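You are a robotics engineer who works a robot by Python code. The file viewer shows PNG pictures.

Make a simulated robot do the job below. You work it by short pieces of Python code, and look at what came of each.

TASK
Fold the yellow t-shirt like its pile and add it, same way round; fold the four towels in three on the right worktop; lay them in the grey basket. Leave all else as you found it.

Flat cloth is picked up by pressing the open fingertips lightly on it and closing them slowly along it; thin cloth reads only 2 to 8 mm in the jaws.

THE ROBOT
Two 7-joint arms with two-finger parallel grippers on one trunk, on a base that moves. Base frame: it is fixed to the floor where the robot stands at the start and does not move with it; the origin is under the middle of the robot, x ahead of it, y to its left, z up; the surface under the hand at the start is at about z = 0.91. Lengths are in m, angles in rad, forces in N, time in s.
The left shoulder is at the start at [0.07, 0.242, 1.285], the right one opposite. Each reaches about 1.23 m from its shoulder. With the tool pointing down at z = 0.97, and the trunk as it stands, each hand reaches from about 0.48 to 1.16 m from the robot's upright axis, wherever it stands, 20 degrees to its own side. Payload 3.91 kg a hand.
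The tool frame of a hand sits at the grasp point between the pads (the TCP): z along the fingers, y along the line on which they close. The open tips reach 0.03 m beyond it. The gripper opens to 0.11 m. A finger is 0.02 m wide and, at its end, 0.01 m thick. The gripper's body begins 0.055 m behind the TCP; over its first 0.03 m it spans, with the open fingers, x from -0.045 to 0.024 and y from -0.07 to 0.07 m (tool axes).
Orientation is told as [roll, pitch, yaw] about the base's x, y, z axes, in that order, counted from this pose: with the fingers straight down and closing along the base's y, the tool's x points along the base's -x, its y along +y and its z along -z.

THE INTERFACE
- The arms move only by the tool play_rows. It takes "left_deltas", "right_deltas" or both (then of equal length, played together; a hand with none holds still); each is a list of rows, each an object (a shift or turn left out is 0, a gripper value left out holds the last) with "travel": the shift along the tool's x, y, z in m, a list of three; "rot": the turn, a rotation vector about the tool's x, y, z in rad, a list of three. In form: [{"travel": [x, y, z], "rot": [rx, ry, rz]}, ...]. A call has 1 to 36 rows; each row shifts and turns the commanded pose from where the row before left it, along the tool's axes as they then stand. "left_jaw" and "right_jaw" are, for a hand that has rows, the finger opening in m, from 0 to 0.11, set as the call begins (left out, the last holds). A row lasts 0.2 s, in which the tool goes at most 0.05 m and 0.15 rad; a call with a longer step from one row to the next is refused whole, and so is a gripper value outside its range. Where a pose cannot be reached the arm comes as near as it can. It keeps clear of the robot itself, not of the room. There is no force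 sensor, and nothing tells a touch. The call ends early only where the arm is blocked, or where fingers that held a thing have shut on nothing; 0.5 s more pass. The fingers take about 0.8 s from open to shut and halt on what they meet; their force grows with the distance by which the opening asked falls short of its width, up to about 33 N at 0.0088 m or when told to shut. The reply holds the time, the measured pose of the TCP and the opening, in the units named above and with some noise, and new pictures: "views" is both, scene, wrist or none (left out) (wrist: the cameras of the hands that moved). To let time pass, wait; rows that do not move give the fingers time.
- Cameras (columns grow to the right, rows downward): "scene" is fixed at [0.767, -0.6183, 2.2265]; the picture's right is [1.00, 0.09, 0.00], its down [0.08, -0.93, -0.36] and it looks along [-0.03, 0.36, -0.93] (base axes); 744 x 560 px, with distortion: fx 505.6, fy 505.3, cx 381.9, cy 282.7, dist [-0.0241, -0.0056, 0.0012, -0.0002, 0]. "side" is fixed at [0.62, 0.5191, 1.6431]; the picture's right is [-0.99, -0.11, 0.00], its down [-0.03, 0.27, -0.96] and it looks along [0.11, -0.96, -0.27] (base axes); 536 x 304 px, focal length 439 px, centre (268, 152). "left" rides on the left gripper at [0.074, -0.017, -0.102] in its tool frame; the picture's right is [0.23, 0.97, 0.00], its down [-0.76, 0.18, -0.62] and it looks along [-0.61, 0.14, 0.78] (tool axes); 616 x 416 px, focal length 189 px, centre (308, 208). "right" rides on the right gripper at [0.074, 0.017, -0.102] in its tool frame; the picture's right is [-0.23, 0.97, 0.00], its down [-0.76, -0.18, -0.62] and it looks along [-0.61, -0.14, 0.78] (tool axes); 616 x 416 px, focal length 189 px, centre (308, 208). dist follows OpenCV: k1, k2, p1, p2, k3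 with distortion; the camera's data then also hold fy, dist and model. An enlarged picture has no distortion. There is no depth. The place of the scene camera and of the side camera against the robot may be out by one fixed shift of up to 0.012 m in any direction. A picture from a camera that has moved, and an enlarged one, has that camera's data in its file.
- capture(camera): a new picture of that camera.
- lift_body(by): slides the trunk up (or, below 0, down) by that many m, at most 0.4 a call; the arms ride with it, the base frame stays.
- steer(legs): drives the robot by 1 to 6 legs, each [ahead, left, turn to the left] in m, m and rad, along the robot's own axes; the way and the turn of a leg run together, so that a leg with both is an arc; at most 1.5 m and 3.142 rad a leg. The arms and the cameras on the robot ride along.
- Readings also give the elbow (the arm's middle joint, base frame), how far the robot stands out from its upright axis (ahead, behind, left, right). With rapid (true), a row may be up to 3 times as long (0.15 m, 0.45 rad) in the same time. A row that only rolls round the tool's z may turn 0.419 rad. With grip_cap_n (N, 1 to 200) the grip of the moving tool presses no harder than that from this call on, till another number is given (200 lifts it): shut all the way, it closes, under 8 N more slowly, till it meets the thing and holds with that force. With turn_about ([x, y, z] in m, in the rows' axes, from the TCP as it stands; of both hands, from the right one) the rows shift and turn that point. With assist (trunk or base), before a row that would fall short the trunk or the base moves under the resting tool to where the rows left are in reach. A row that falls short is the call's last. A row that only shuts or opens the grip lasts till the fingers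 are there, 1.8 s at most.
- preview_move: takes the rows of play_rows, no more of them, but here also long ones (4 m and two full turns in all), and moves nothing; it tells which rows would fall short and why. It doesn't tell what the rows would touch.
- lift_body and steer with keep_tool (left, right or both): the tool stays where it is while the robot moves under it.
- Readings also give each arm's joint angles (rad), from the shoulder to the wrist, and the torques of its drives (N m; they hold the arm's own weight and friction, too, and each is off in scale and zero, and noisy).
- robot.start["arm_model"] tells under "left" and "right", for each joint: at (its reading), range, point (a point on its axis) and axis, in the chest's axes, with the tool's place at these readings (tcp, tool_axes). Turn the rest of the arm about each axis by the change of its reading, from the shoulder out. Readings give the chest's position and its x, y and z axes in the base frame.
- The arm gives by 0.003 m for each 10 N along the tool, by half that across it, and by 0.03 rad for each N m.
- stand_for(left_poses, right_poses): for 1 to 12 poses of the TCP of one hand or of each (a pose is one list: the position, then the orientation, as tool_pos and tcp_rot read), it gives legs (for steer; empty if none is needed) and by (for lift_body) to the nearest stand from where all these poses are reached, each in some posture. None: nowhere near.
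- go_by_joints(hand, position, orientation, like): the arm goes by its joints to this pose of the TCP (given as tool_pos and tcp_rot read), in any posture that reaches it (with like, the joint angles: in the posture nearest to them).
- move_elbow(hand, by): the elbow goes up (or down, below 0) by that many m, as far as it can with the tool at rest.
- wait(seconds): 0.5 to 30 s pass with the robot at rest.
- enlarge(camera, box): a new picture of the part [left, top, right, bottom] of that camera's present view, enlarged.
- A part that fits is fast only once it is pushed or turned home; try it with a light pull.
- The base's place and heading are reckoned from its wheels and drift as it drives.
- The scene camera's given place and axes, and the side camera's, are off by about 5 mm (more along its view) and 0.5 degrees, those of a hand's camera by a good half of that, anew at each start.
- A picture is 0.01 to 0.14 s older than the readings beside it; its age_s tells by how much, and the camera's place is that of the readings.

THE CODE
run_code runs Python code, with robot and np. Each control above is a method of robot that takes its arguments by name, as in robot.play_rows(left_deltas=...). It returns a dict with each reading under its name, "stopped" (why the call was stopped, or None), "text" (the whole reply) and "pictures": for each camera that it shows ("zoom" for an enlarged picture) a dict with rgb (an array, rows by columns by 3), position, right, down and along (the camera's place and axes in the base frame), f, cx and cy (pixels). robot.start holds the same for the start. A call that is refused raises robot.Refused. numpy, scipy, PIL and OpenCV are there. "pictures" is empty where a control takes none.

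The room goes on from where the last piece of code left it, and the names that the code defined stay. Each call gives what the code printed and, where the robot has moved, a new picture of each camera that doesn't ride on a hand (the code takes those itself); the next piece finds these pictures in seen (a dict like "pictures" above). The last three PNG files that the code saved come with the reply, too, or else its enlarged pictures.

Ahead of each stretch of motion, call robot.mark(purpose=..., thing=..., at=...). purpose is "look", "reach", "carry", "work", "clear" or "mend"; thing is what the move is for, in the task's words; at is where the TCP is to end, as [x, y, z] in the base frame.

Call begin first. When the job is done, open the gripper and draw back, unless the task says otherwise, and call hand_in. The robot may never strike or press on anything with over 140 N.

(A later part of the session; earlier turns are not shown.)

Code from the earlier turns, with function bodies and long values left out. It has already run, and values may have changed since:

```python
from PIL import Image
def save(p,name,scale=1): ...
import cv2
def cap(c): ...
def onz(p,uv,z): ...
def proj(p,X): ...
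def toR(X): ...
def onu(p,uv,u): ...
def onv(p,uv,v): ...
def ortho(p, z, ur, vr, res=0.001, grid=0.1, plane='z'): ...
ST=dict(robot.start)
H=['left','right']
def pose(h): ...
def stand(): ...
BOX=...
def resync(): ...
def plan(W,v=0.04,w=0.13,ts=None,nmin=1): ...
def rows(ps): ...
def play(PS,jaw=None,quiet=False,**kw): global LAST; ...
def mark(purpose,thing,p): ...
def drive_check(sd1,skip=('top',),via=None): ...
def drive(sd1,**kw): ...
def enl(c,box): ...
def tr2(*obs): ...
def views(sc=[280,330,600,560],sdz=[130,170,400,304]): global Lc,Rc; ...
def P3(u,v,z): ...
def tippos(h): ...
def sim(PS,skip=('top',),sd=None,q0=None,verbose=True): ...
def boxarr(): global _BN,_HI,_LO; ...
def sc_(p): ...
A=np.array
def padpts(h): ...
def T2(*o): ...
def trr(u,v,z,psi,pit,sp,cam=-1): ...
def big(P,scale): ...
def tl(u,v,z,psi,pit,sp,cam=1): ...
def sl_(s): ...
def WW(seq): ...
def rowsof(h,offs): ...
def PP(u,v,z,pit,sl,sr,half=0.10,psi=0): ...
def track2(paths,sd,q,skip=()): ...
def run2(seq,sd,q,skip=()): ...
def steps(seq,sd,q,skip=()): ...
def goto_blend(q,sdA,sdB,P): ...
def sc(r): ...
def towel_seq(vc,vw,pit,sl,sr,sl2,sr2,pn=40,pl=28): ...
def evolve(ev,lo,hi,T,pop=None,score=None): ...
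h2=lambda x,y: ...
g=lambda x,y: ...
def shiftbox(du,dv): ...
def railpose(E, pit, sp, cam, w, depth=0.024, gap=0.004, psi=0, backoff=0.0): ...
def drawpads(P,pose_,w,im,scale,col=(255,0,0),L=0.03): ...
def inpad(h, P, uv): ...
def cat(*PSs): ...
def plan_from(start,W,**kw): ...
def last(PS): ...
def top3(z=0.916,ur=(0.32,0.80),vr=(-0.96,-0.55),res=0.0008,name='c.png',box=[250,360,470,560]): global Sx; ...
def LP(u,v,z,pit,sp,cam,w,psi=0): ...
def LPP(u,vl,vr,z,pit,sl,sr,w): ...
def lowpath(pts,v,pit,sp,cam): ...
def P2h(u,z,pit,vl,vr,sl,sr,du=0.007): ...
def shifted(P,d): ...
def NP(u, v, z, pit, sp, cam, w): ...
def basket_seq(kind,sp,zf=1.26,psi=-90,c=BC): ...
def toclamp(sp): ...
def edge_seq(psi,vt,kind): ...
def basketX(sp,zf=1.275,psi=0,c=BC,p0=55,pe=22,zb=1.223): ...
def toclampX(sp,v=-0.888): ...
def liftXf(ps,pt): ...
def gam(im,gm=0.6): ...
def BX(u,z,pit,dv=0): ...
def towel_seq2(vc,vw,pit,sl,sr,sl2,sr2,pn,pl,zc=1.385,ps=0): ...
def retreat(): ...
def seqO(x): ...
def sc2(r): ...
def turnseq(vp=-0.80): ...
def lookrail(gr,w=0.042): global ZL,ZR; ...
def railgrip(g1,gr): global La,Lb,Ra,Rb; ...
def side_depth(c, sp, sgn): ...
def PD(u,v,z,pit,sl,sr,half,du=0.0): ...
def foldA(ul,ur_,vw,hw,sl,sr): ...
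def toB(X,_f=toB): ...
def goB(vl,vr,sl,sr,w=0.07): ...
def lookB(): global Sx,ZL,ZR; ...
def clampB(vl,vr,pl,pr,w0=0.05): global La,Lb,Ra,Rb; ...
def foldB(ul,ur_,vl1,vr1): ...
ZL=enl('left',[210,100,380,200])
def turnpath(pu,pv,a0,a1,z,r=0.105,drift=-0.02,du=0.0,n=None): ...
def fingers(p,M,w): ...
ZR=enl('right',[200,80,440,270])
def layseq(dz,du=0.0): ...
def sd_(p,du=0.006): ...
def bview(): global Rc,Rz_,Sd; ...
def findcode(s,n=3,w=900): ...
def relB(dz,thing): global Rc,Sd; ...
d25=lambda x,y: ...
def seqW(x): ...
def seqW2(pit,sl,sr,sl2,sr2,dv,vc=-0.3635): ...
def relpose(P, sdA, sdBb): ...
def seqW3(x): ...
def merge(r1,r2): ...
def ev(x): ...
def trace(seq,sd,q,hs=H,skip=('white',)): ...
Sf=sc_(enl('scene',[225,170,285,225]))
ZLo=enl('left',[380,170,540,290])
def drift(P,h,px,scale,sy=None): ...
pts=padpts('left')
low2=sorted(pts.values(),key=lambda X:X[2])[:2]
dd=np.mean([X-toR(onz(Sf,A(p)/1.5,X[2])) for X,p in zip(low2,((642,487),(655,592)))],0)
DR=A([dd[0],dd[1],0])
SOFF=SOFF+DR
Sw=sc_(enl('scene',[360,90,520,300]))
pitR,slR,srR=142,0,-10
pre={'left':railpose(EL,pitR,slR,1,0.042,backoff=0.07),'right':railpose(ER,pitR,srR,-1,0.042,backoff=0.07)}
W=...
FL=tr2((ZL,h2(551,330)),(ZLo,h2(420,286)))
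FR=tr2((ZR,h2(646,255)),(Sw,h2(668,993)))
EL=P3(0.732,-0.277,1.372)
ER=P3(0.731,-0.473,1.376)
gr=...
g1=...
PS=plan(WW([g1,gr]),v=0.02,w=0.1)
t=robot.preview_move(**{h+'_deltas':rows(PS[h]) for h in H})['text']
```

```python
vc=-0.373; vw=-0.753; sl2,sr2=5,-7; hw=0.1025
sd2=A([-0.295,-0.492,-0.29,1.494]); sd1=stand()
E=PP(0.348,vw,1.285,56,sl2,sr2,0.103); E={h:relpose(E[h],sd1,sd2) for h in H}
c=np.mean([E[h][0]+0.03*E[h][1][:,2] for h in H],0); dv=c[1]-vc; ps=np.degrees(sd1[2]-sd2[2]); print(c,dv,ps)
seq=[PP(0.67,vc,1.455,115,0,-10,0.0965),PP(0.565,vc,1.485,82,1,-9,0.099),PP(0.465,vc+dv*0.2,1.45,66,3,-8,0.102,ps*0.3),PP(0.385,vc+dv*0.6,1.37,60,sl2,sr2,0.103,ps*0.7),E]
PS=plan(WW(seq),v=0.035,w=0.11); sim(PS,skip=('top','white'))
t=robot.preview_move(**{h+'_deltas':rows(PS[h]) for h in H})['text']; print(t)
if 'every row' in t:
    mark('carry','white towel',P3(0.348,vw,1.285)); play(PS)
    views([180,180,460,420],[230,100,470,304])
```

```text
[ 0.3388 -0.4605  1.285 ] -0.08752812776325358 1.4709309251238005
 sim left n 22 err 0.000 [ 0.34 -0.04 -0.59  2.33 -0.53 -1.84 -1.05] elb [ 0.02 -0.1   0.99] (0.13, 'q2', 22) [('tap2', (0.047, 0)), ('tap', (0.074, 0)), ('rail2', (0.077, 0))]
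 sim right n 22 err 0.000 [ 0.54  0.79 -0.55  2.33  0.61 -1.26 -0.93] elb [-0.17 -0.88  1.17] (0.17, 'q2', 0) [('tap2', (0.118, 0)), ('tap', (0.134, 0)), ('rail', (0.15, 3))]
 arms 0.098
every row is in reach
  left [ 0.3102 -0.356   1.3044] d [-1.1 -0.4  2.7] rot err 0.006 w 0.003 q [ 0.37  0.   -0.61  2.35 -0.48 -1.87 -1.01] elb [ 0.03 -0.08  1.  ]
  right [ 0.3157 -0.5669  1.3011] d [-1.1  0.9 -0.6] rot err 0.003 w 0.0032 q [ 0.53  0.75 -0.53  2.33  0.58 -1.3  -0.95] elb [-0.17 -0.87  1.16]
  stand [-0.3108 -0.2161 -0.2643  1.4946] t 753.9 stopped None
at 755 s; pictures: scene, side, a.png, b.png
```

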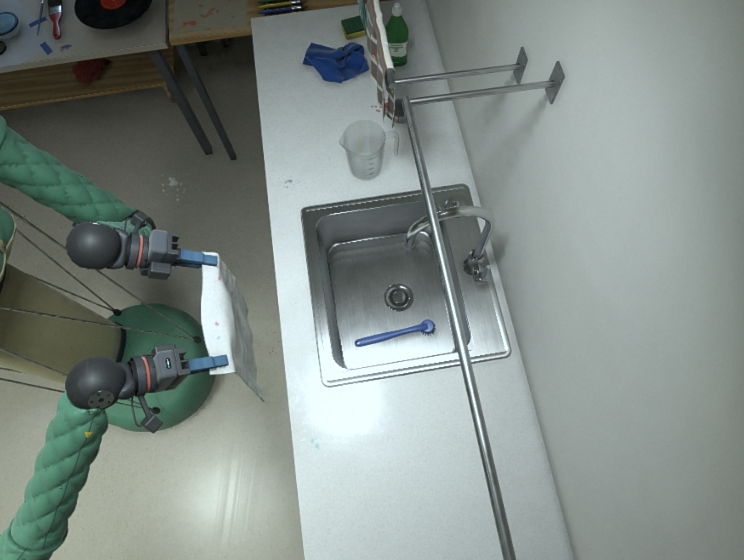

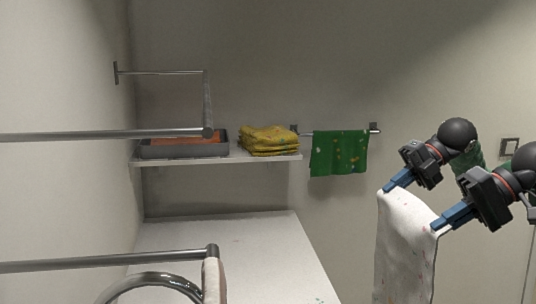

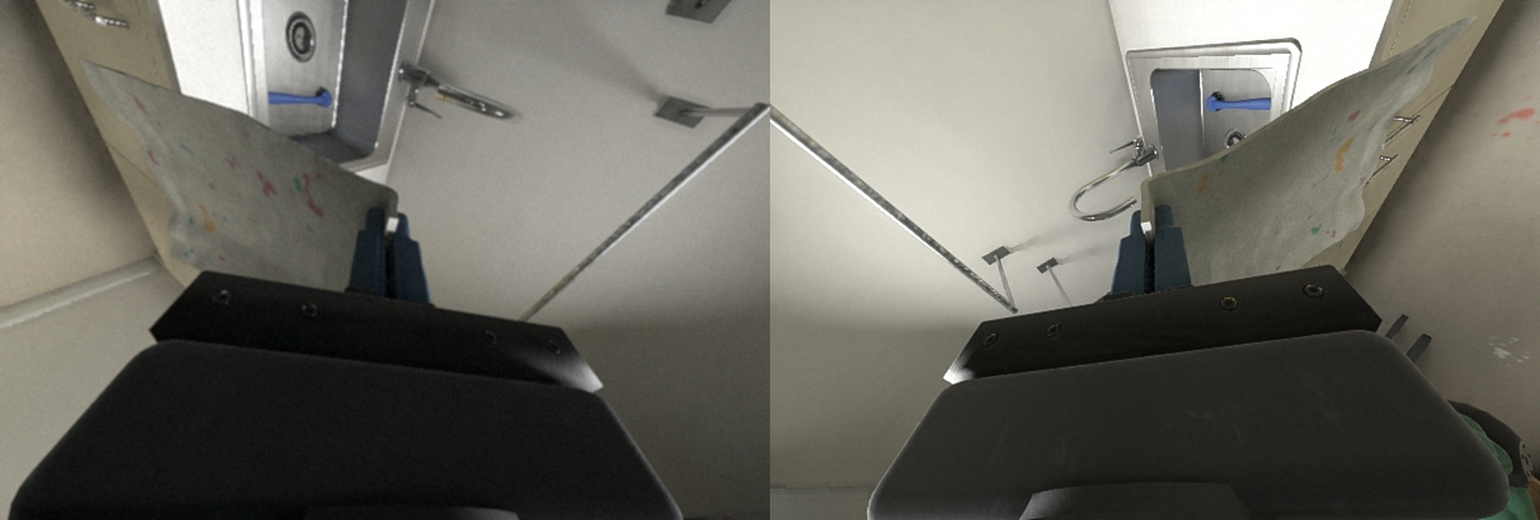

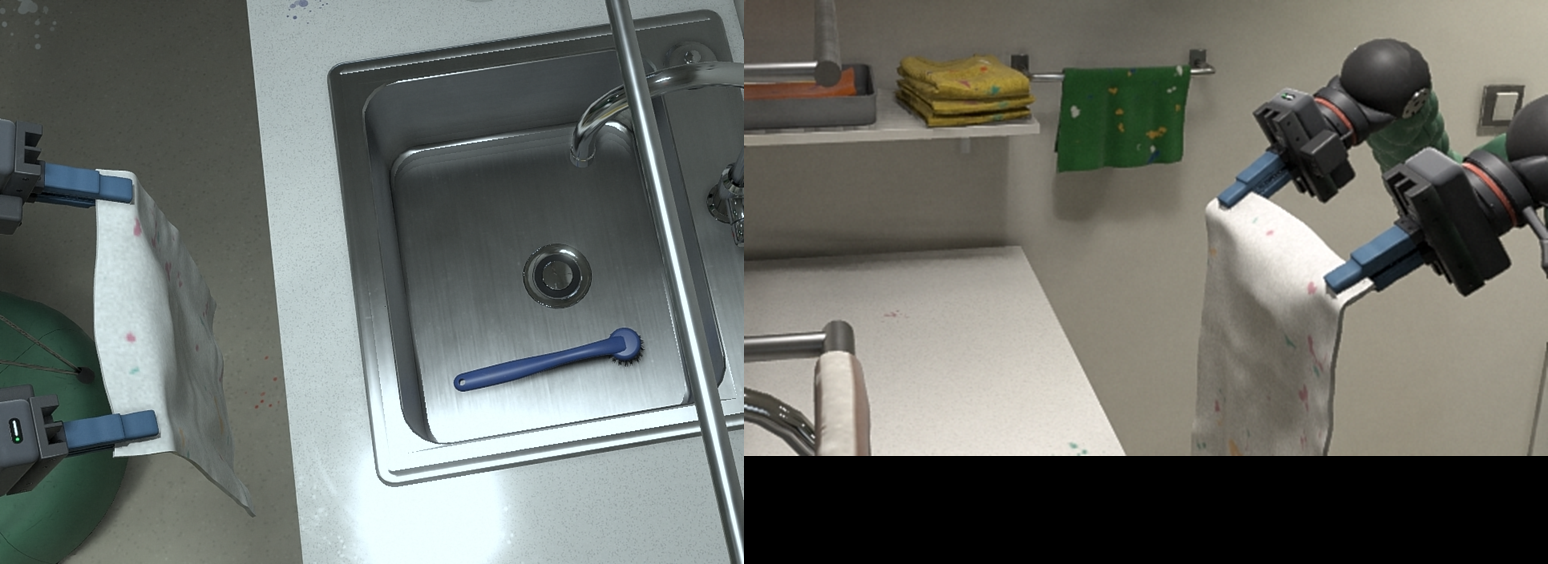

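```python
BOX.pop('white',None); boxarr()
drive_check(sd2)
drive(sd2)
for h in H: print(h,tippos(h))
Sf=sc_(enl('scene',[195,400,275,470])); im=big(Sf,1.5).copy(); drawpads(Sf,pose('left'),ST['left_grip_width']+0.02,im,1.5); Image.fromarray(im).save('d.png')
views([180,340,460,560],[300,120,470,304])
```

```text
[(('right', 'wallR'), 0.166), (('right', 'grail'), 0.208), (('right', 'green'), 0.235), (('right', 'pile'), 0.245), (('right', 'shelf'), 0.267)]
  left [ 0.3172 -0.6502  1.3049] d [0. 0. 0.] rot err 0.000 w 0.003 q [ 0.37  0.   -0.61  2.35 -0.48 -1.87 -1.01] elb [ 0.04 -0.37  1.  ]
  right [ 0.3161 -0.8612  1.3021] d [0. 0. 0.] rot err 0.000 w 0.0032 q [ 0.53  0.75 -0.53  2.34  0.58 -1.3  -0.95] elb [-0.18 -1.16  1.16]
  stand [-0.2982 -0.4935 -0.2893  1.4946] t 760.1 stopped None
left [ 0.3419 -0.653   1.2881]
right [ 0.3408 -0.8577  1.2854]
at 761 s; pictures: scene, side, d.png, a.png, b.png
```

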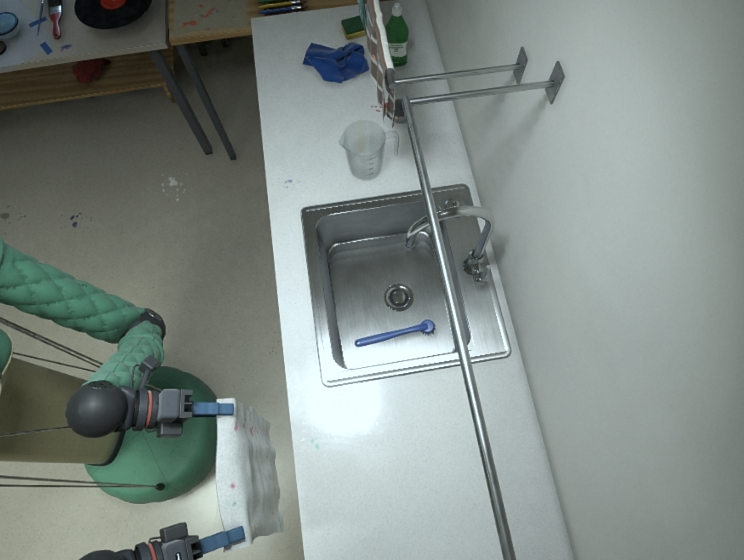

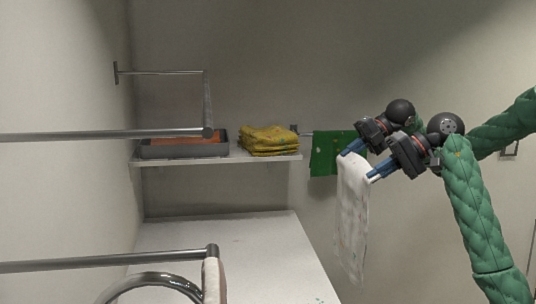

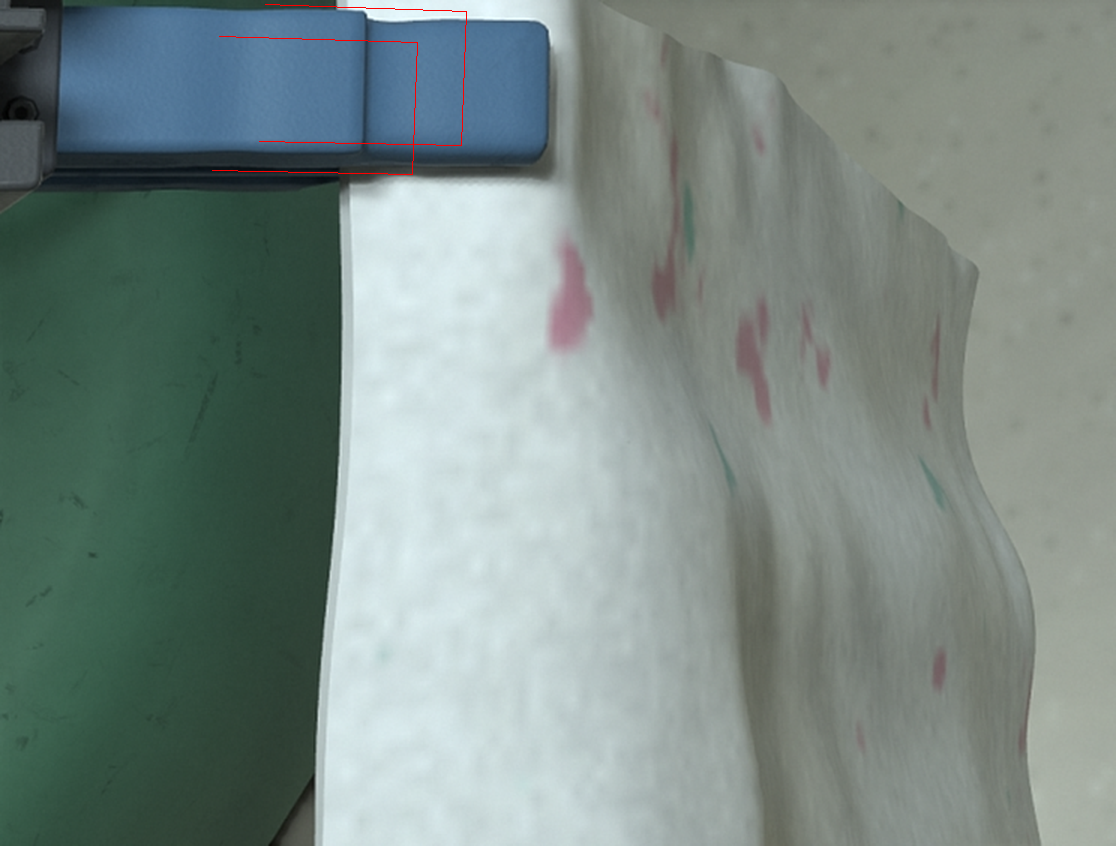

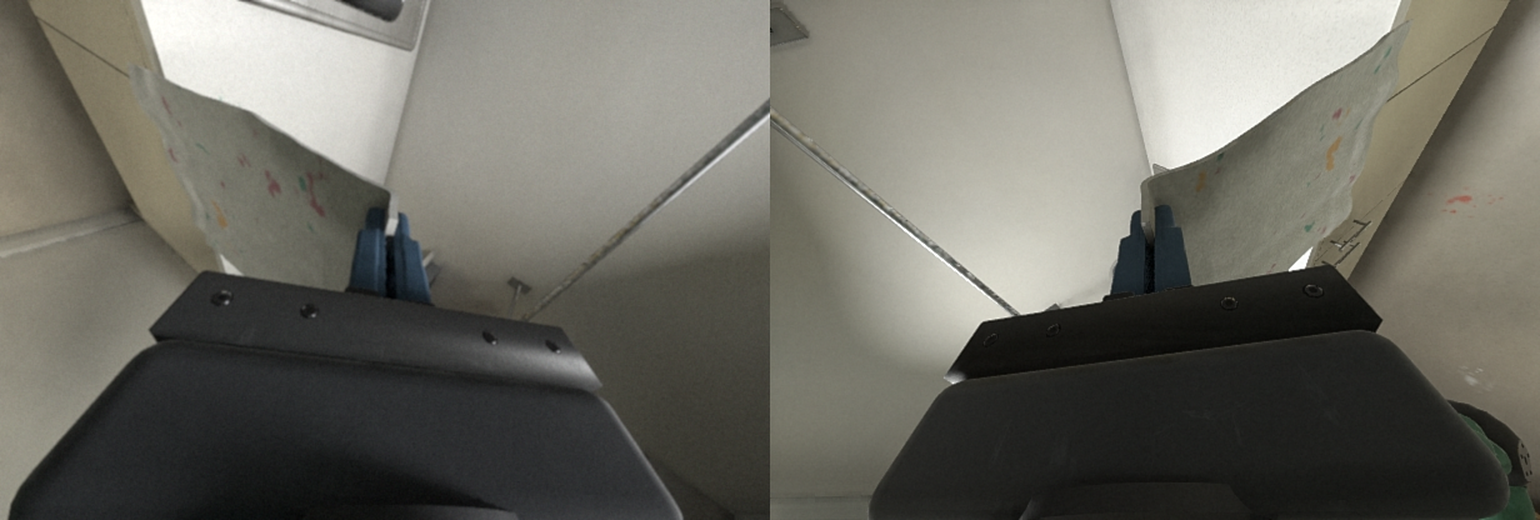

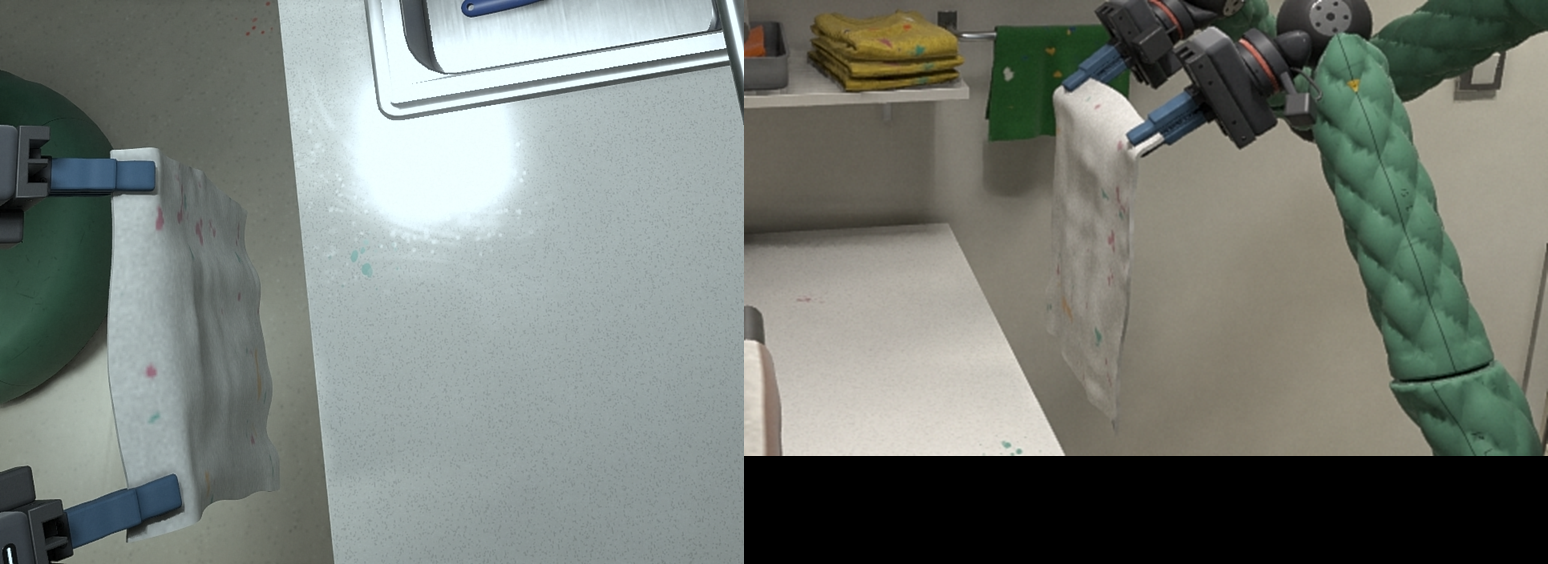

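```python
Lc=cap('left');Rc=cap('right');Sx=sc_(enl('scene',[250,300,520,560]))
ur=(0.32,1.05);vr=(-1.05,-0.5)
Image.fromarray(np.hstack([ortho(P,0.9108,ur,vr,0.0011,0.05) for P in (Sx,Lc,Rc)])).save('a.png')
ZL=enl('left',[60,0,360,160]); ZR=enl('right',[380,0,616,160]); Image.fromarray(np.hstack([big(ZL,1.25),big(ZR,1.25)])).save('b.png')
Sf=sc_(enl('scene',[180,390,290,560])); im=big(Sf,2).copy()
for h in H: drawpads(Sf,pose(h),ST[h+'_grip_width']+0.02,im,2)
Image.fromarray(im[:,300:1200]).save('d.png')
```

```text
at 761 s; pictures: a.png, b.png, d.png
```

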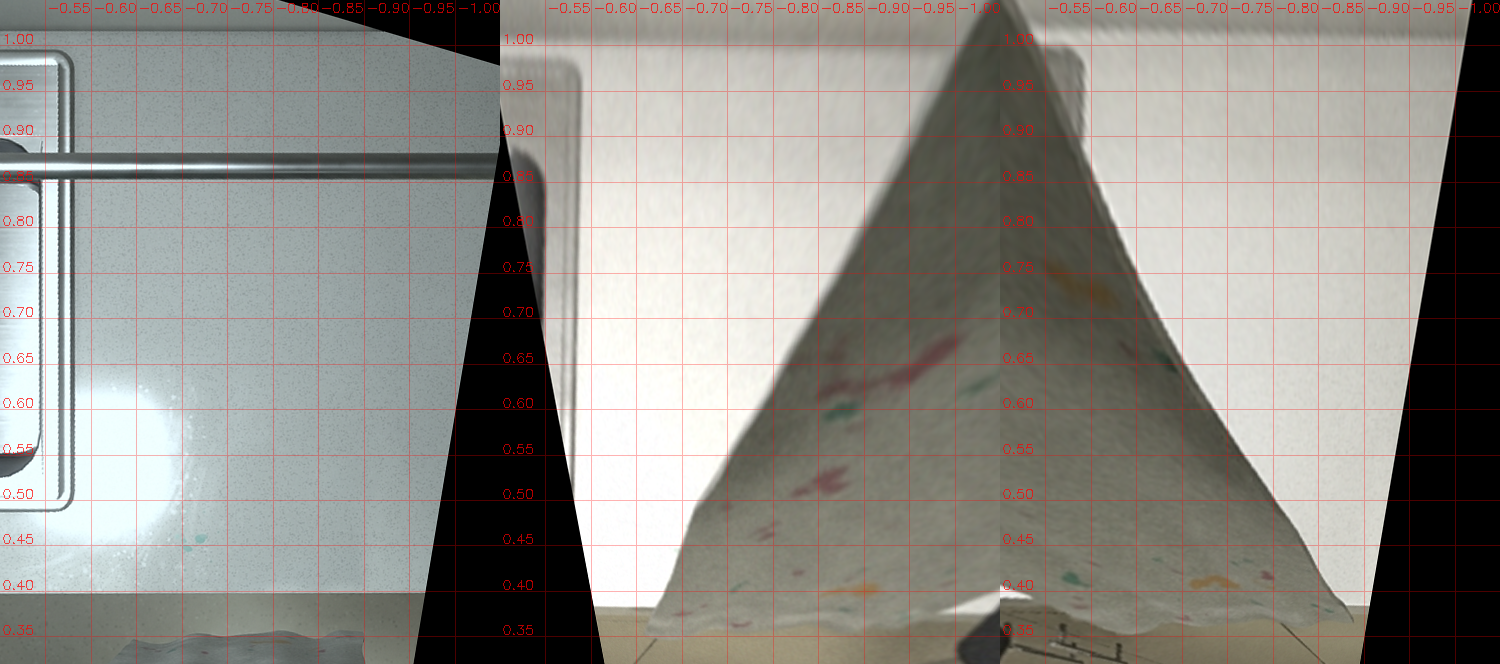

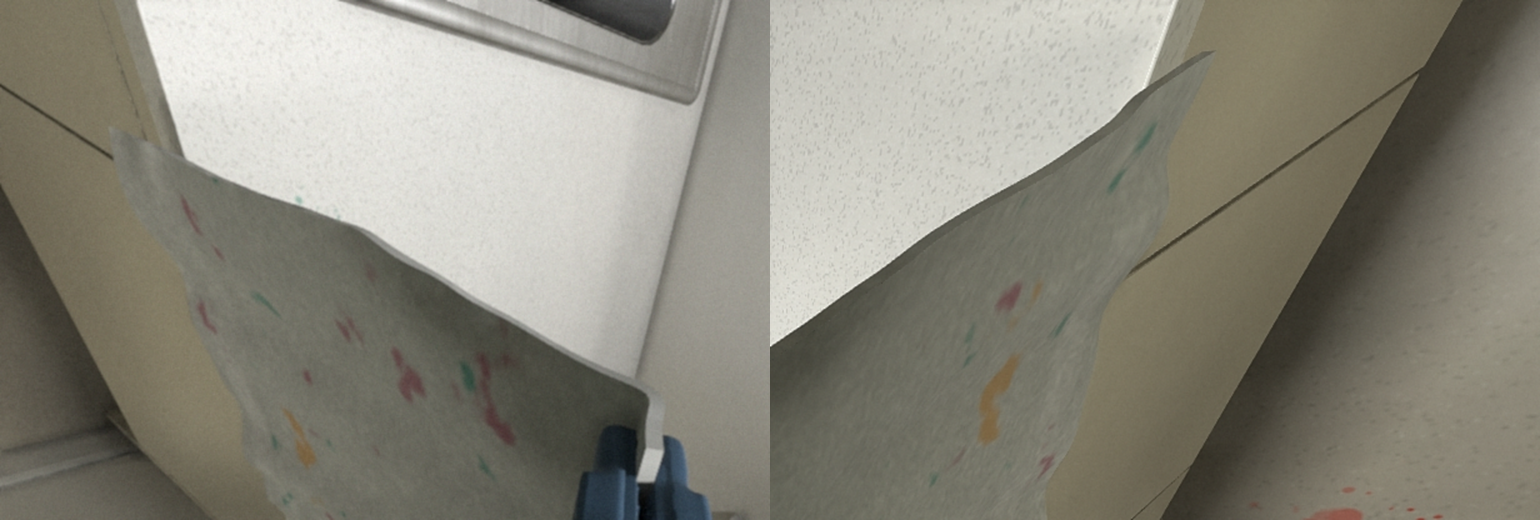

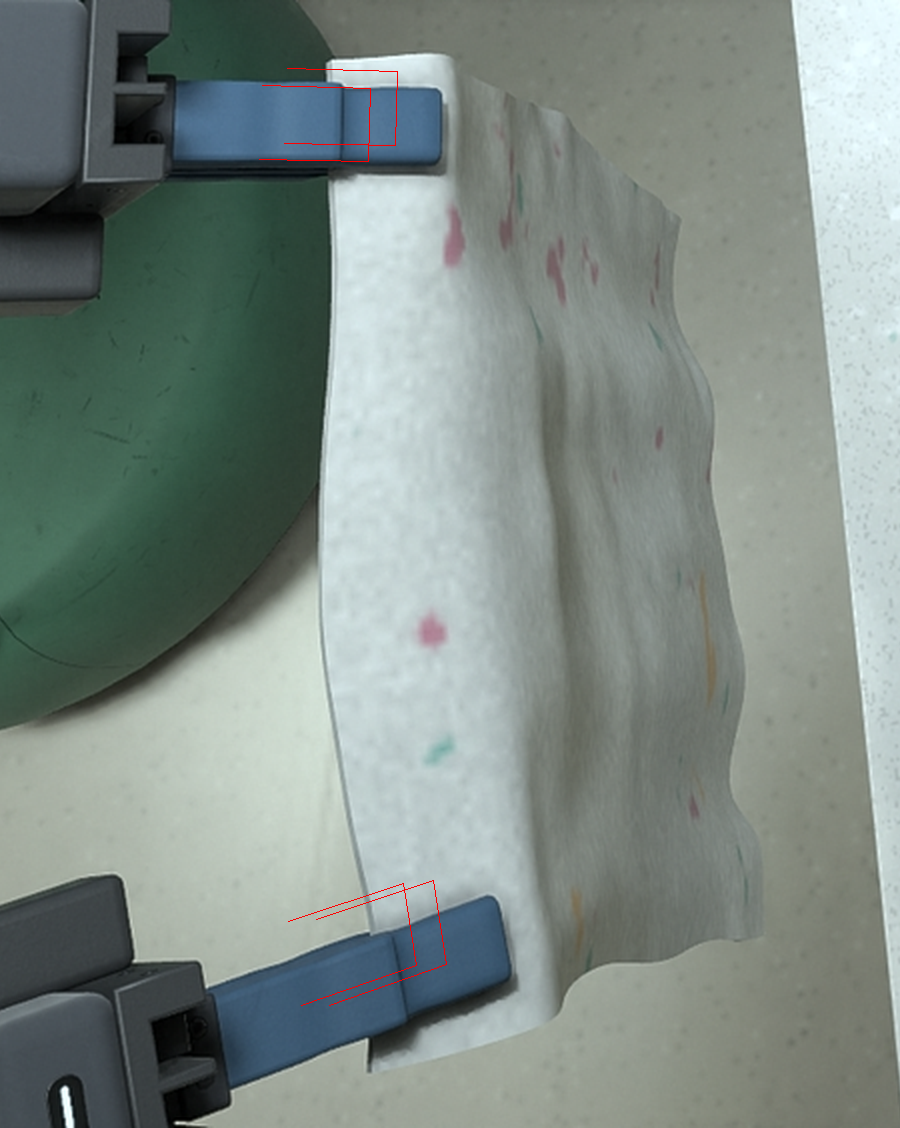

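```python
D2=A([-0.0135,0.005,0]); SOFF=SOFF+D2; shiftbox(*D2[:2]); print(SOFF,BOX['top'])
def depthpic(box,name='d.png',sc=2,crop=None):
    Sf=sc_(enl('scene',box)); im=big(Sf,sc).copy()
    for h in H:
        p,M=pose(h); drawpads(Sf,pose(h),ST[h+'_grip_width']+0.02,im,sc)
        for dz in (0.01,0.02,0.03,0.04):
            uv=proj(Sf,toB(A([p+M@A([x,0,0.03-dz]) for x in (-0.03,0.03)])))*sc; cv2.polylines(im,[uv.round().astype('i4')],False,(0,0,0) if dz!=0.03 else (255,0,0),1)
    Image.fromarray(im if crop is None else im[:,crop[0]:crop[1]]).save(name)
depthpic([180,390,290,560],crop=(300,1200))
```

```text
[ 0.0023 -0.0187  0.    ] (array([ 0.3863, -1.3732,  0.    ]), array([1.0033, 0.7568, 0.91  ]))
at 761 s; pictures: d.png
```

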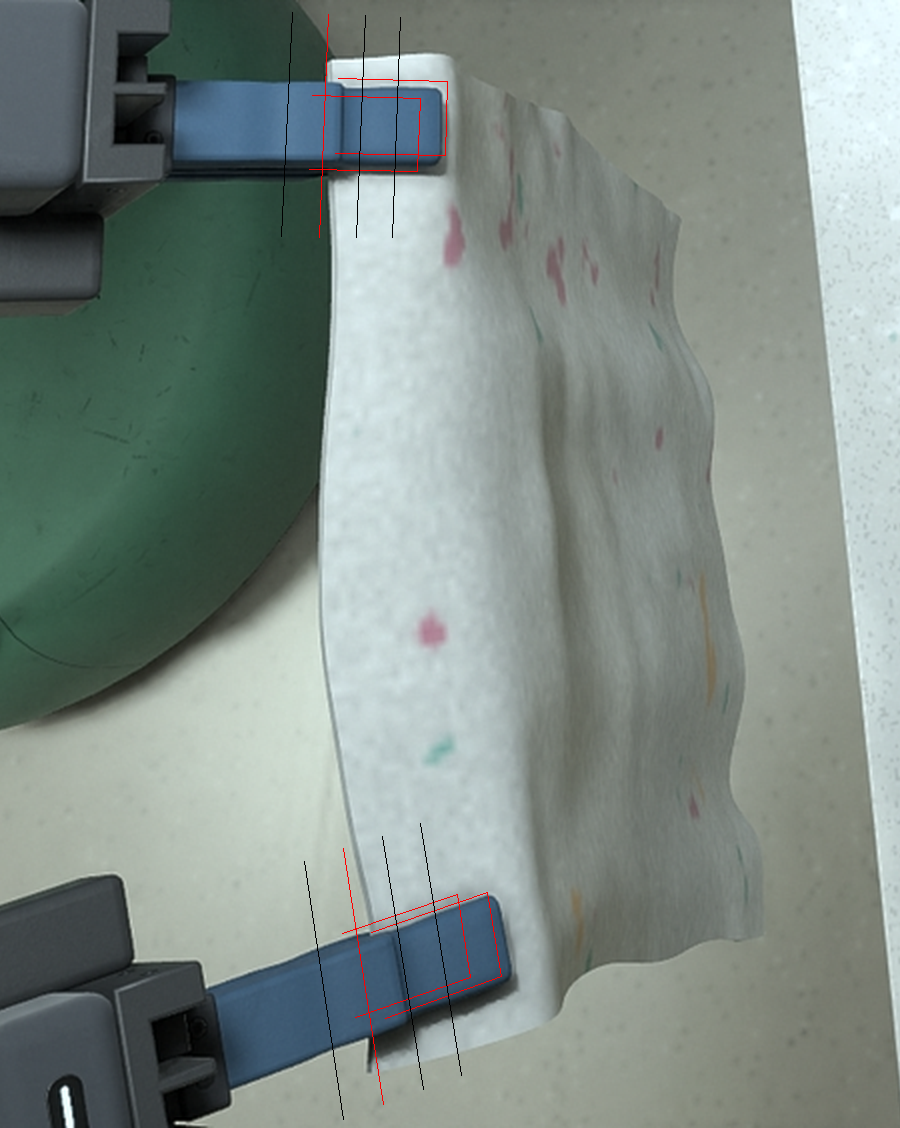

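```python
DU=-0.009; vw=-0.75; hw=0.1025
seq=[PD(0.343+DU,vw,1.20,50,5,-7,hw),PD(0.375+DU,vw,1.10,40,5,-7,hw,0.0),PD(0.45+DU,vw,0.995,26,5,-7,hw,0.001),PD(0.55+DU,vw,0.958,16,5,-7,hw,0.001),PD(0.67+DU,vw,0.95,10,5,-7,hw,0.001)]
PS=plan(WW(seq),v=0.032,w=0.11); sim(PS)
t=robot.preview_move(**{h+'_deltas':rows(PS[h]) for h in H})['text']; print(t)
if 'every row' in t:
    mark('work','white towel',P3(0.661,vw,0.95)); play(PS)
Lc=cap('left');Rc=cap('right'); top3(name='d.png'); save(sc_(enl('scene',[265,395,385,535])),'b.png',1.2)
```

```text
sim left n 20 err 0.000 [ 0.66 -0.02 -0.21  1.16  0.11 -1.61 -1.09] elb [ 0.19 -0.4   1.09] (0.14, 'q6', 0) [('top*', (0.109, 17)), ('tap', (0.214, 20)), ('tap2', (0.258, 20))]
 sim right n 20 err 0.000 [ 0.96  0.16 -0.83  0.85  0.82 -1.36 -1.43] elb [ 0.13 -0.93  1.2 ] (0.18, 'q4', 0) [('top*', (0.109, 18)), ('wallR', (0.155, 0)), ('pile', (0.157, 18))]
 arms 0.116
every row is in reach
  left [ 0.6576 -0.6488  0.9782] d [ 0.8 -3.9 -1.2] rot err 0.003 w 0.0029 q [ 0.65 -0.01 -0.21  1.18  0.11 -1.62 -1.09] elb [ 0.18 -0.4   1.09]
  right [ 0.6558 -0.8591  0.9787] d [ 0.9 -2.9 -0.6] rot err 0.004 w 0.0032 q [ 0.95  0.17 -0.83  0.88  0.81 -1.37 -1.41] elb [ 0.11 -0.94  1.2 ]
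  stand [-0.2982 -0.4932 -0.2893  1.4948] t 766.4 stopped None
at 767 s; pictures: scene, side, d.png, b.png
```

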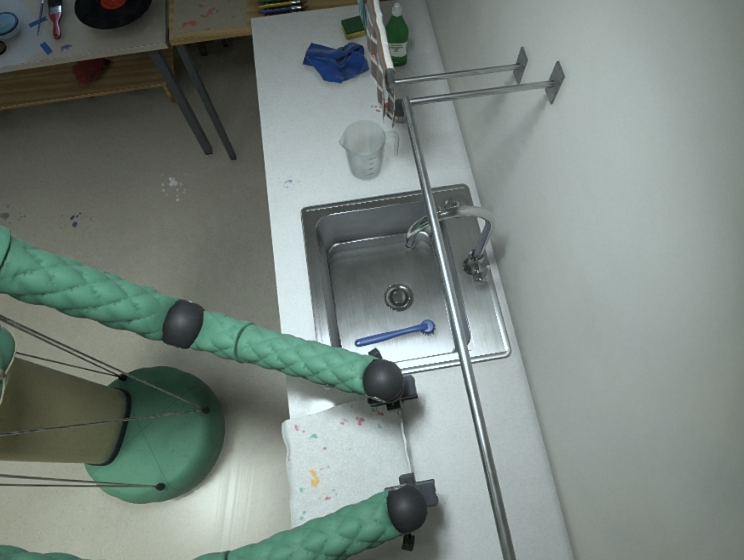

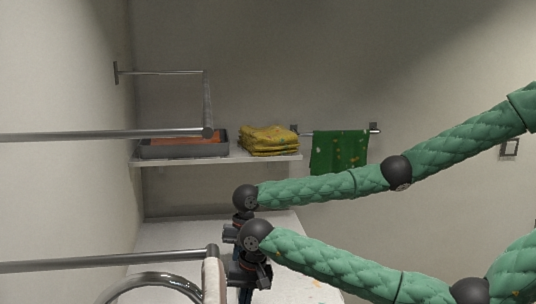

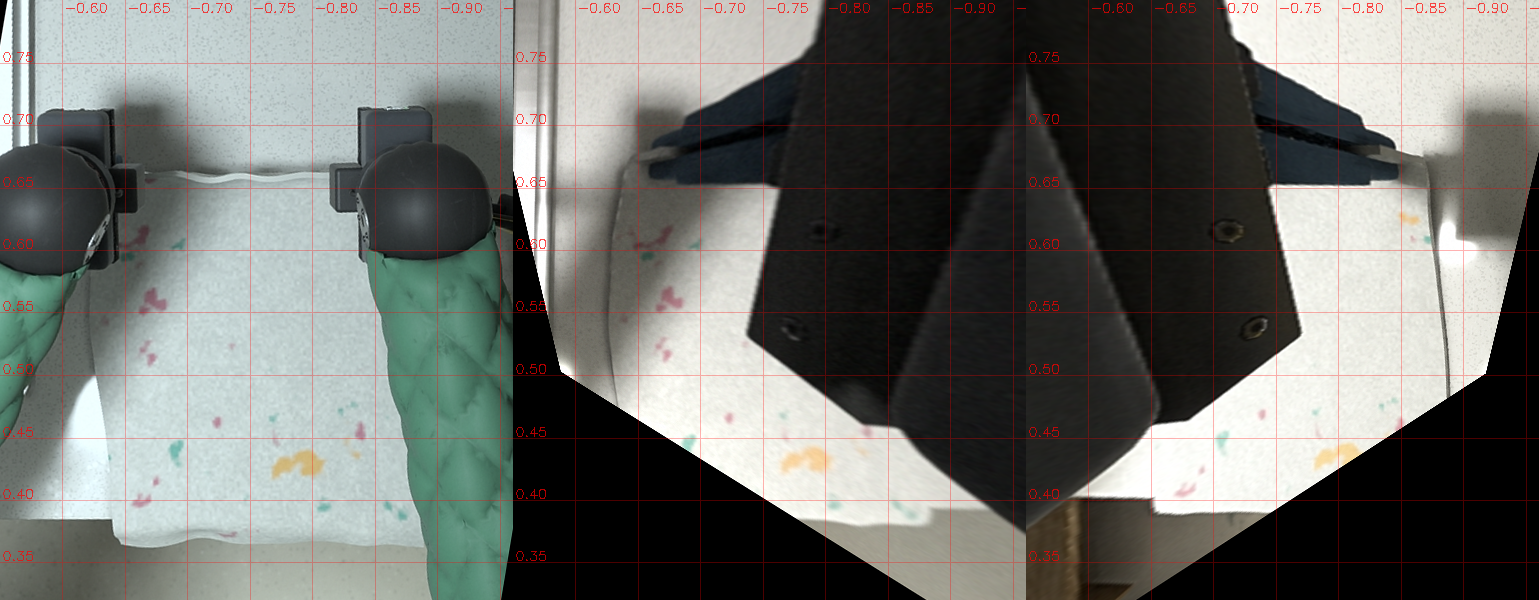

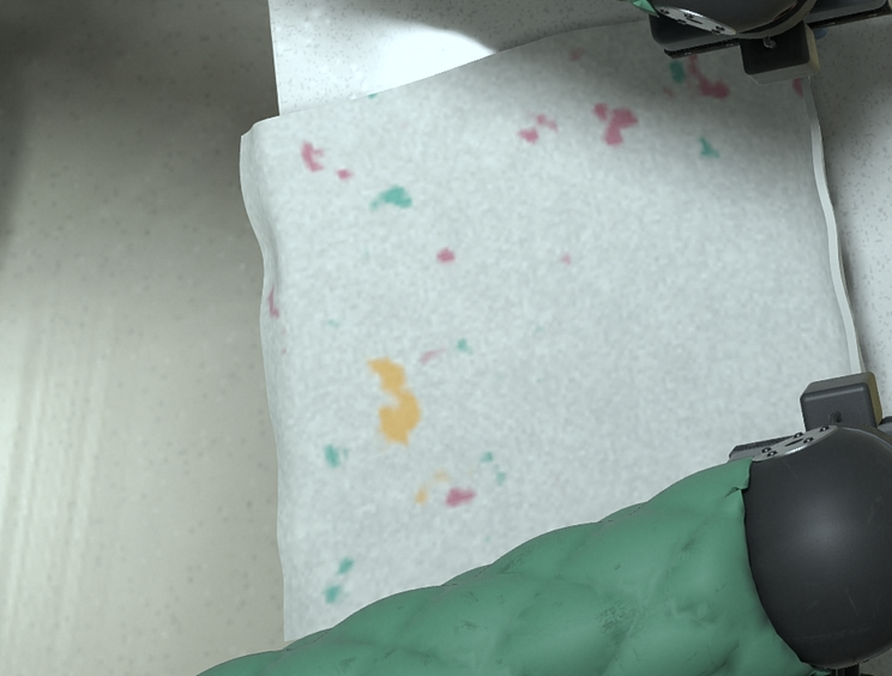

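```python
Sd=sd_(enl('side',[300,255,380,304])); save(Sd,'a.png',2)
Sx=sc_(enl('scene',[265,405,325,545])); save(Sx,'b.png',2)
print(np.shape(Sx['rgb']))
```

```text
(564, 744, 3)
at 767 s; pictures: a.png, b.png
```

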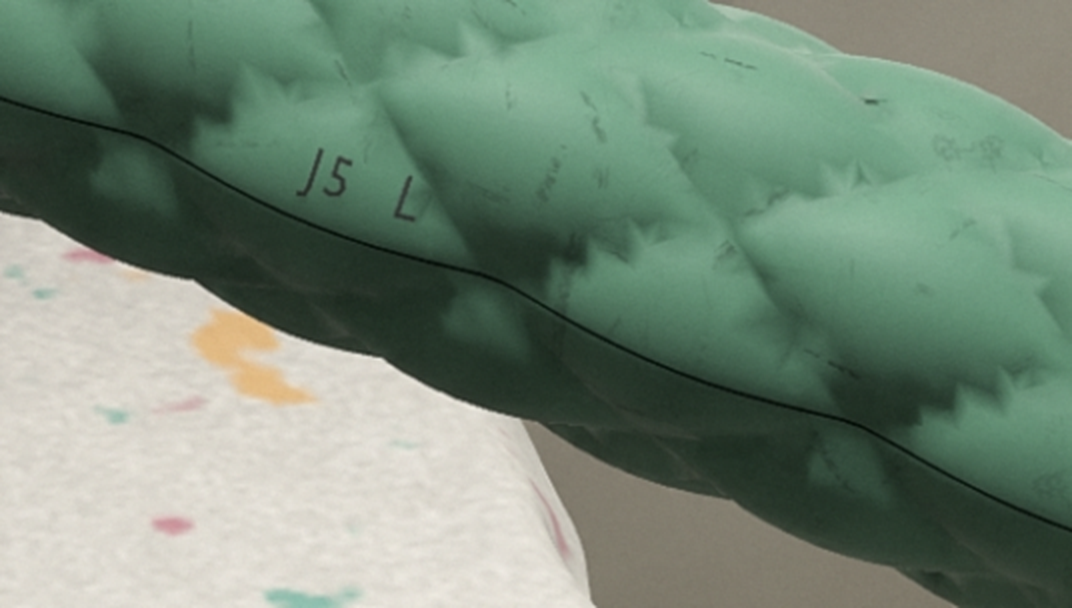

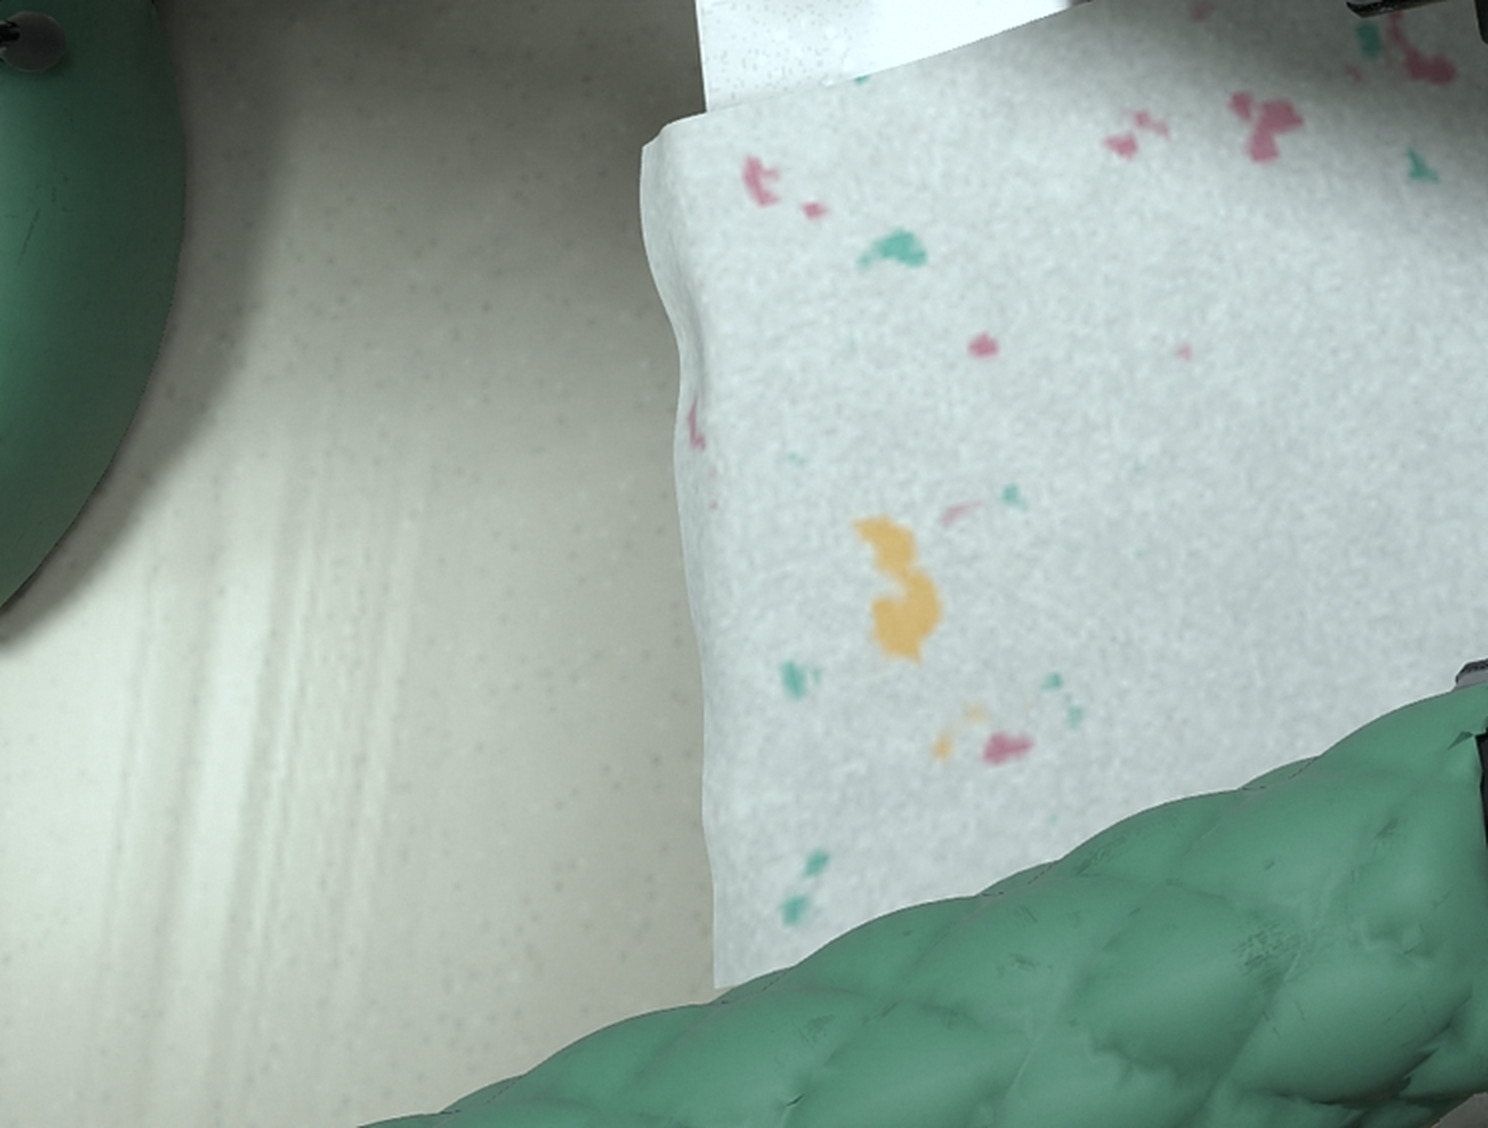

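```python
X,e=tr2((ZL,g(301,445)),(ZR,g(992-770,400))); print('blot',X,e)
X2,e=tr2((ZL,g(205,316)),(ZR,g(1046-770,465))); print('pink',X2,e)
print('edge',onu(ZL,g(243,430),X[0]),onu(ZR,g(1078-770,440),X[0]),'corners',onv(ZL,g(112,130),-0.638),onv(ZR,g(1212-770,52),-0.878))
print('blot now',toR(onz(Sx,h2(902,595),0.916)),'edge now',toR(onz(Sx,h2(704,80),0.9108)))
print(Sx['position'],toR(Sx['position']))
for z in (0.89,0.88,0.87): print(z,toR(onz(Sx,h2(643,148),z)))
```

```text
blot [ 0.3541 -0.7992  1.0353] [0.0037, 0.0037]
pink [ 0.3477 -0.7374  0.9697] [0.003, 0.003]
edge [ 0.3541 -0.8464  0.9293] [ 0.3541 -0.7309  0.9276] corners [ 0.3239 -0.638   1.01  ] [ 0.3883 -0.878   0.8414]
blot now [ 0.4292 -0.7906  0.916 ] edge now [ 0.3844 -0.6287  0.9108]
[ 0.7739 -0.6357  2.2265] [ 0.5915 -0.8081  2.2265]
0.89 [ 0.3597 -0.6438  0.89  ]
0.88 [ 0.3579 -0.6426  0.88  ]
0.87 [ 0.3562 -0.6413  0.87  ]
at 767 s; pictures: none, as the robot has not moved
```

```python
PS=foldA(0.537,0.539,vw-0.003,hw,5,-7); sim(PS)
mark('work','white towel',P3(0.538,vw,0.936))
play(PS)
views([250,340,520,560],[200,200,400,304]); top3(z=0.922,name='d.png',ur=(0.32,0.66))
ZLo=enl('left',[20,50,200,190]); ZRo=enl('right',[450,20,616,160])
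```

```text
sim left n 12 err 0.000 [ 0.44 -0.02 -0.26  1.49  0.07 -1.72 -1.02] elb [ 0.09 -0.38  1.02] (0.14, 'q2', 9) [('top*', (0.097, 12)), ('tap', (0.214, 0)), ('tap2', (0.258, 0))]
 sim right n 12 err 0.000 [ 0.76  0.36 -0.82  1.3   0.81 -1.45 -1.27] elb [ 0.02 -1.01  1.14] (0.44, 'q6', 7) [('top*', (0.096, 12)), ('pile', (0.142, 6)), ('shelf', (0.148, 6))]
 arms 0.117
  left [ 0.533  -0.6503  0.9648] d [ 1.2 -2.4 -0.6] rot err 0.004 w 0.0029 q [ 0.43 -0.02 -0.25  1.51  0.08 -1.73 -1.02] elb [ 0.08 -0.38  1.02]
  right [ 0.5339 -0.8626  0.965 ] d [ 0.  -3.4 -0.3] rot err 0.003 w 0.0032 q [ 0.76  0.36 -0.82  1.31  0.8  -1.46 -1.27] elb [ 0.01 -1.01  1.14]
  stand [-0.2983 -0.4932 -0.2893  1.4943] t 770.4 stopped None
at 771 s; pictures: scene, side, a.png, b.png, d.png
```

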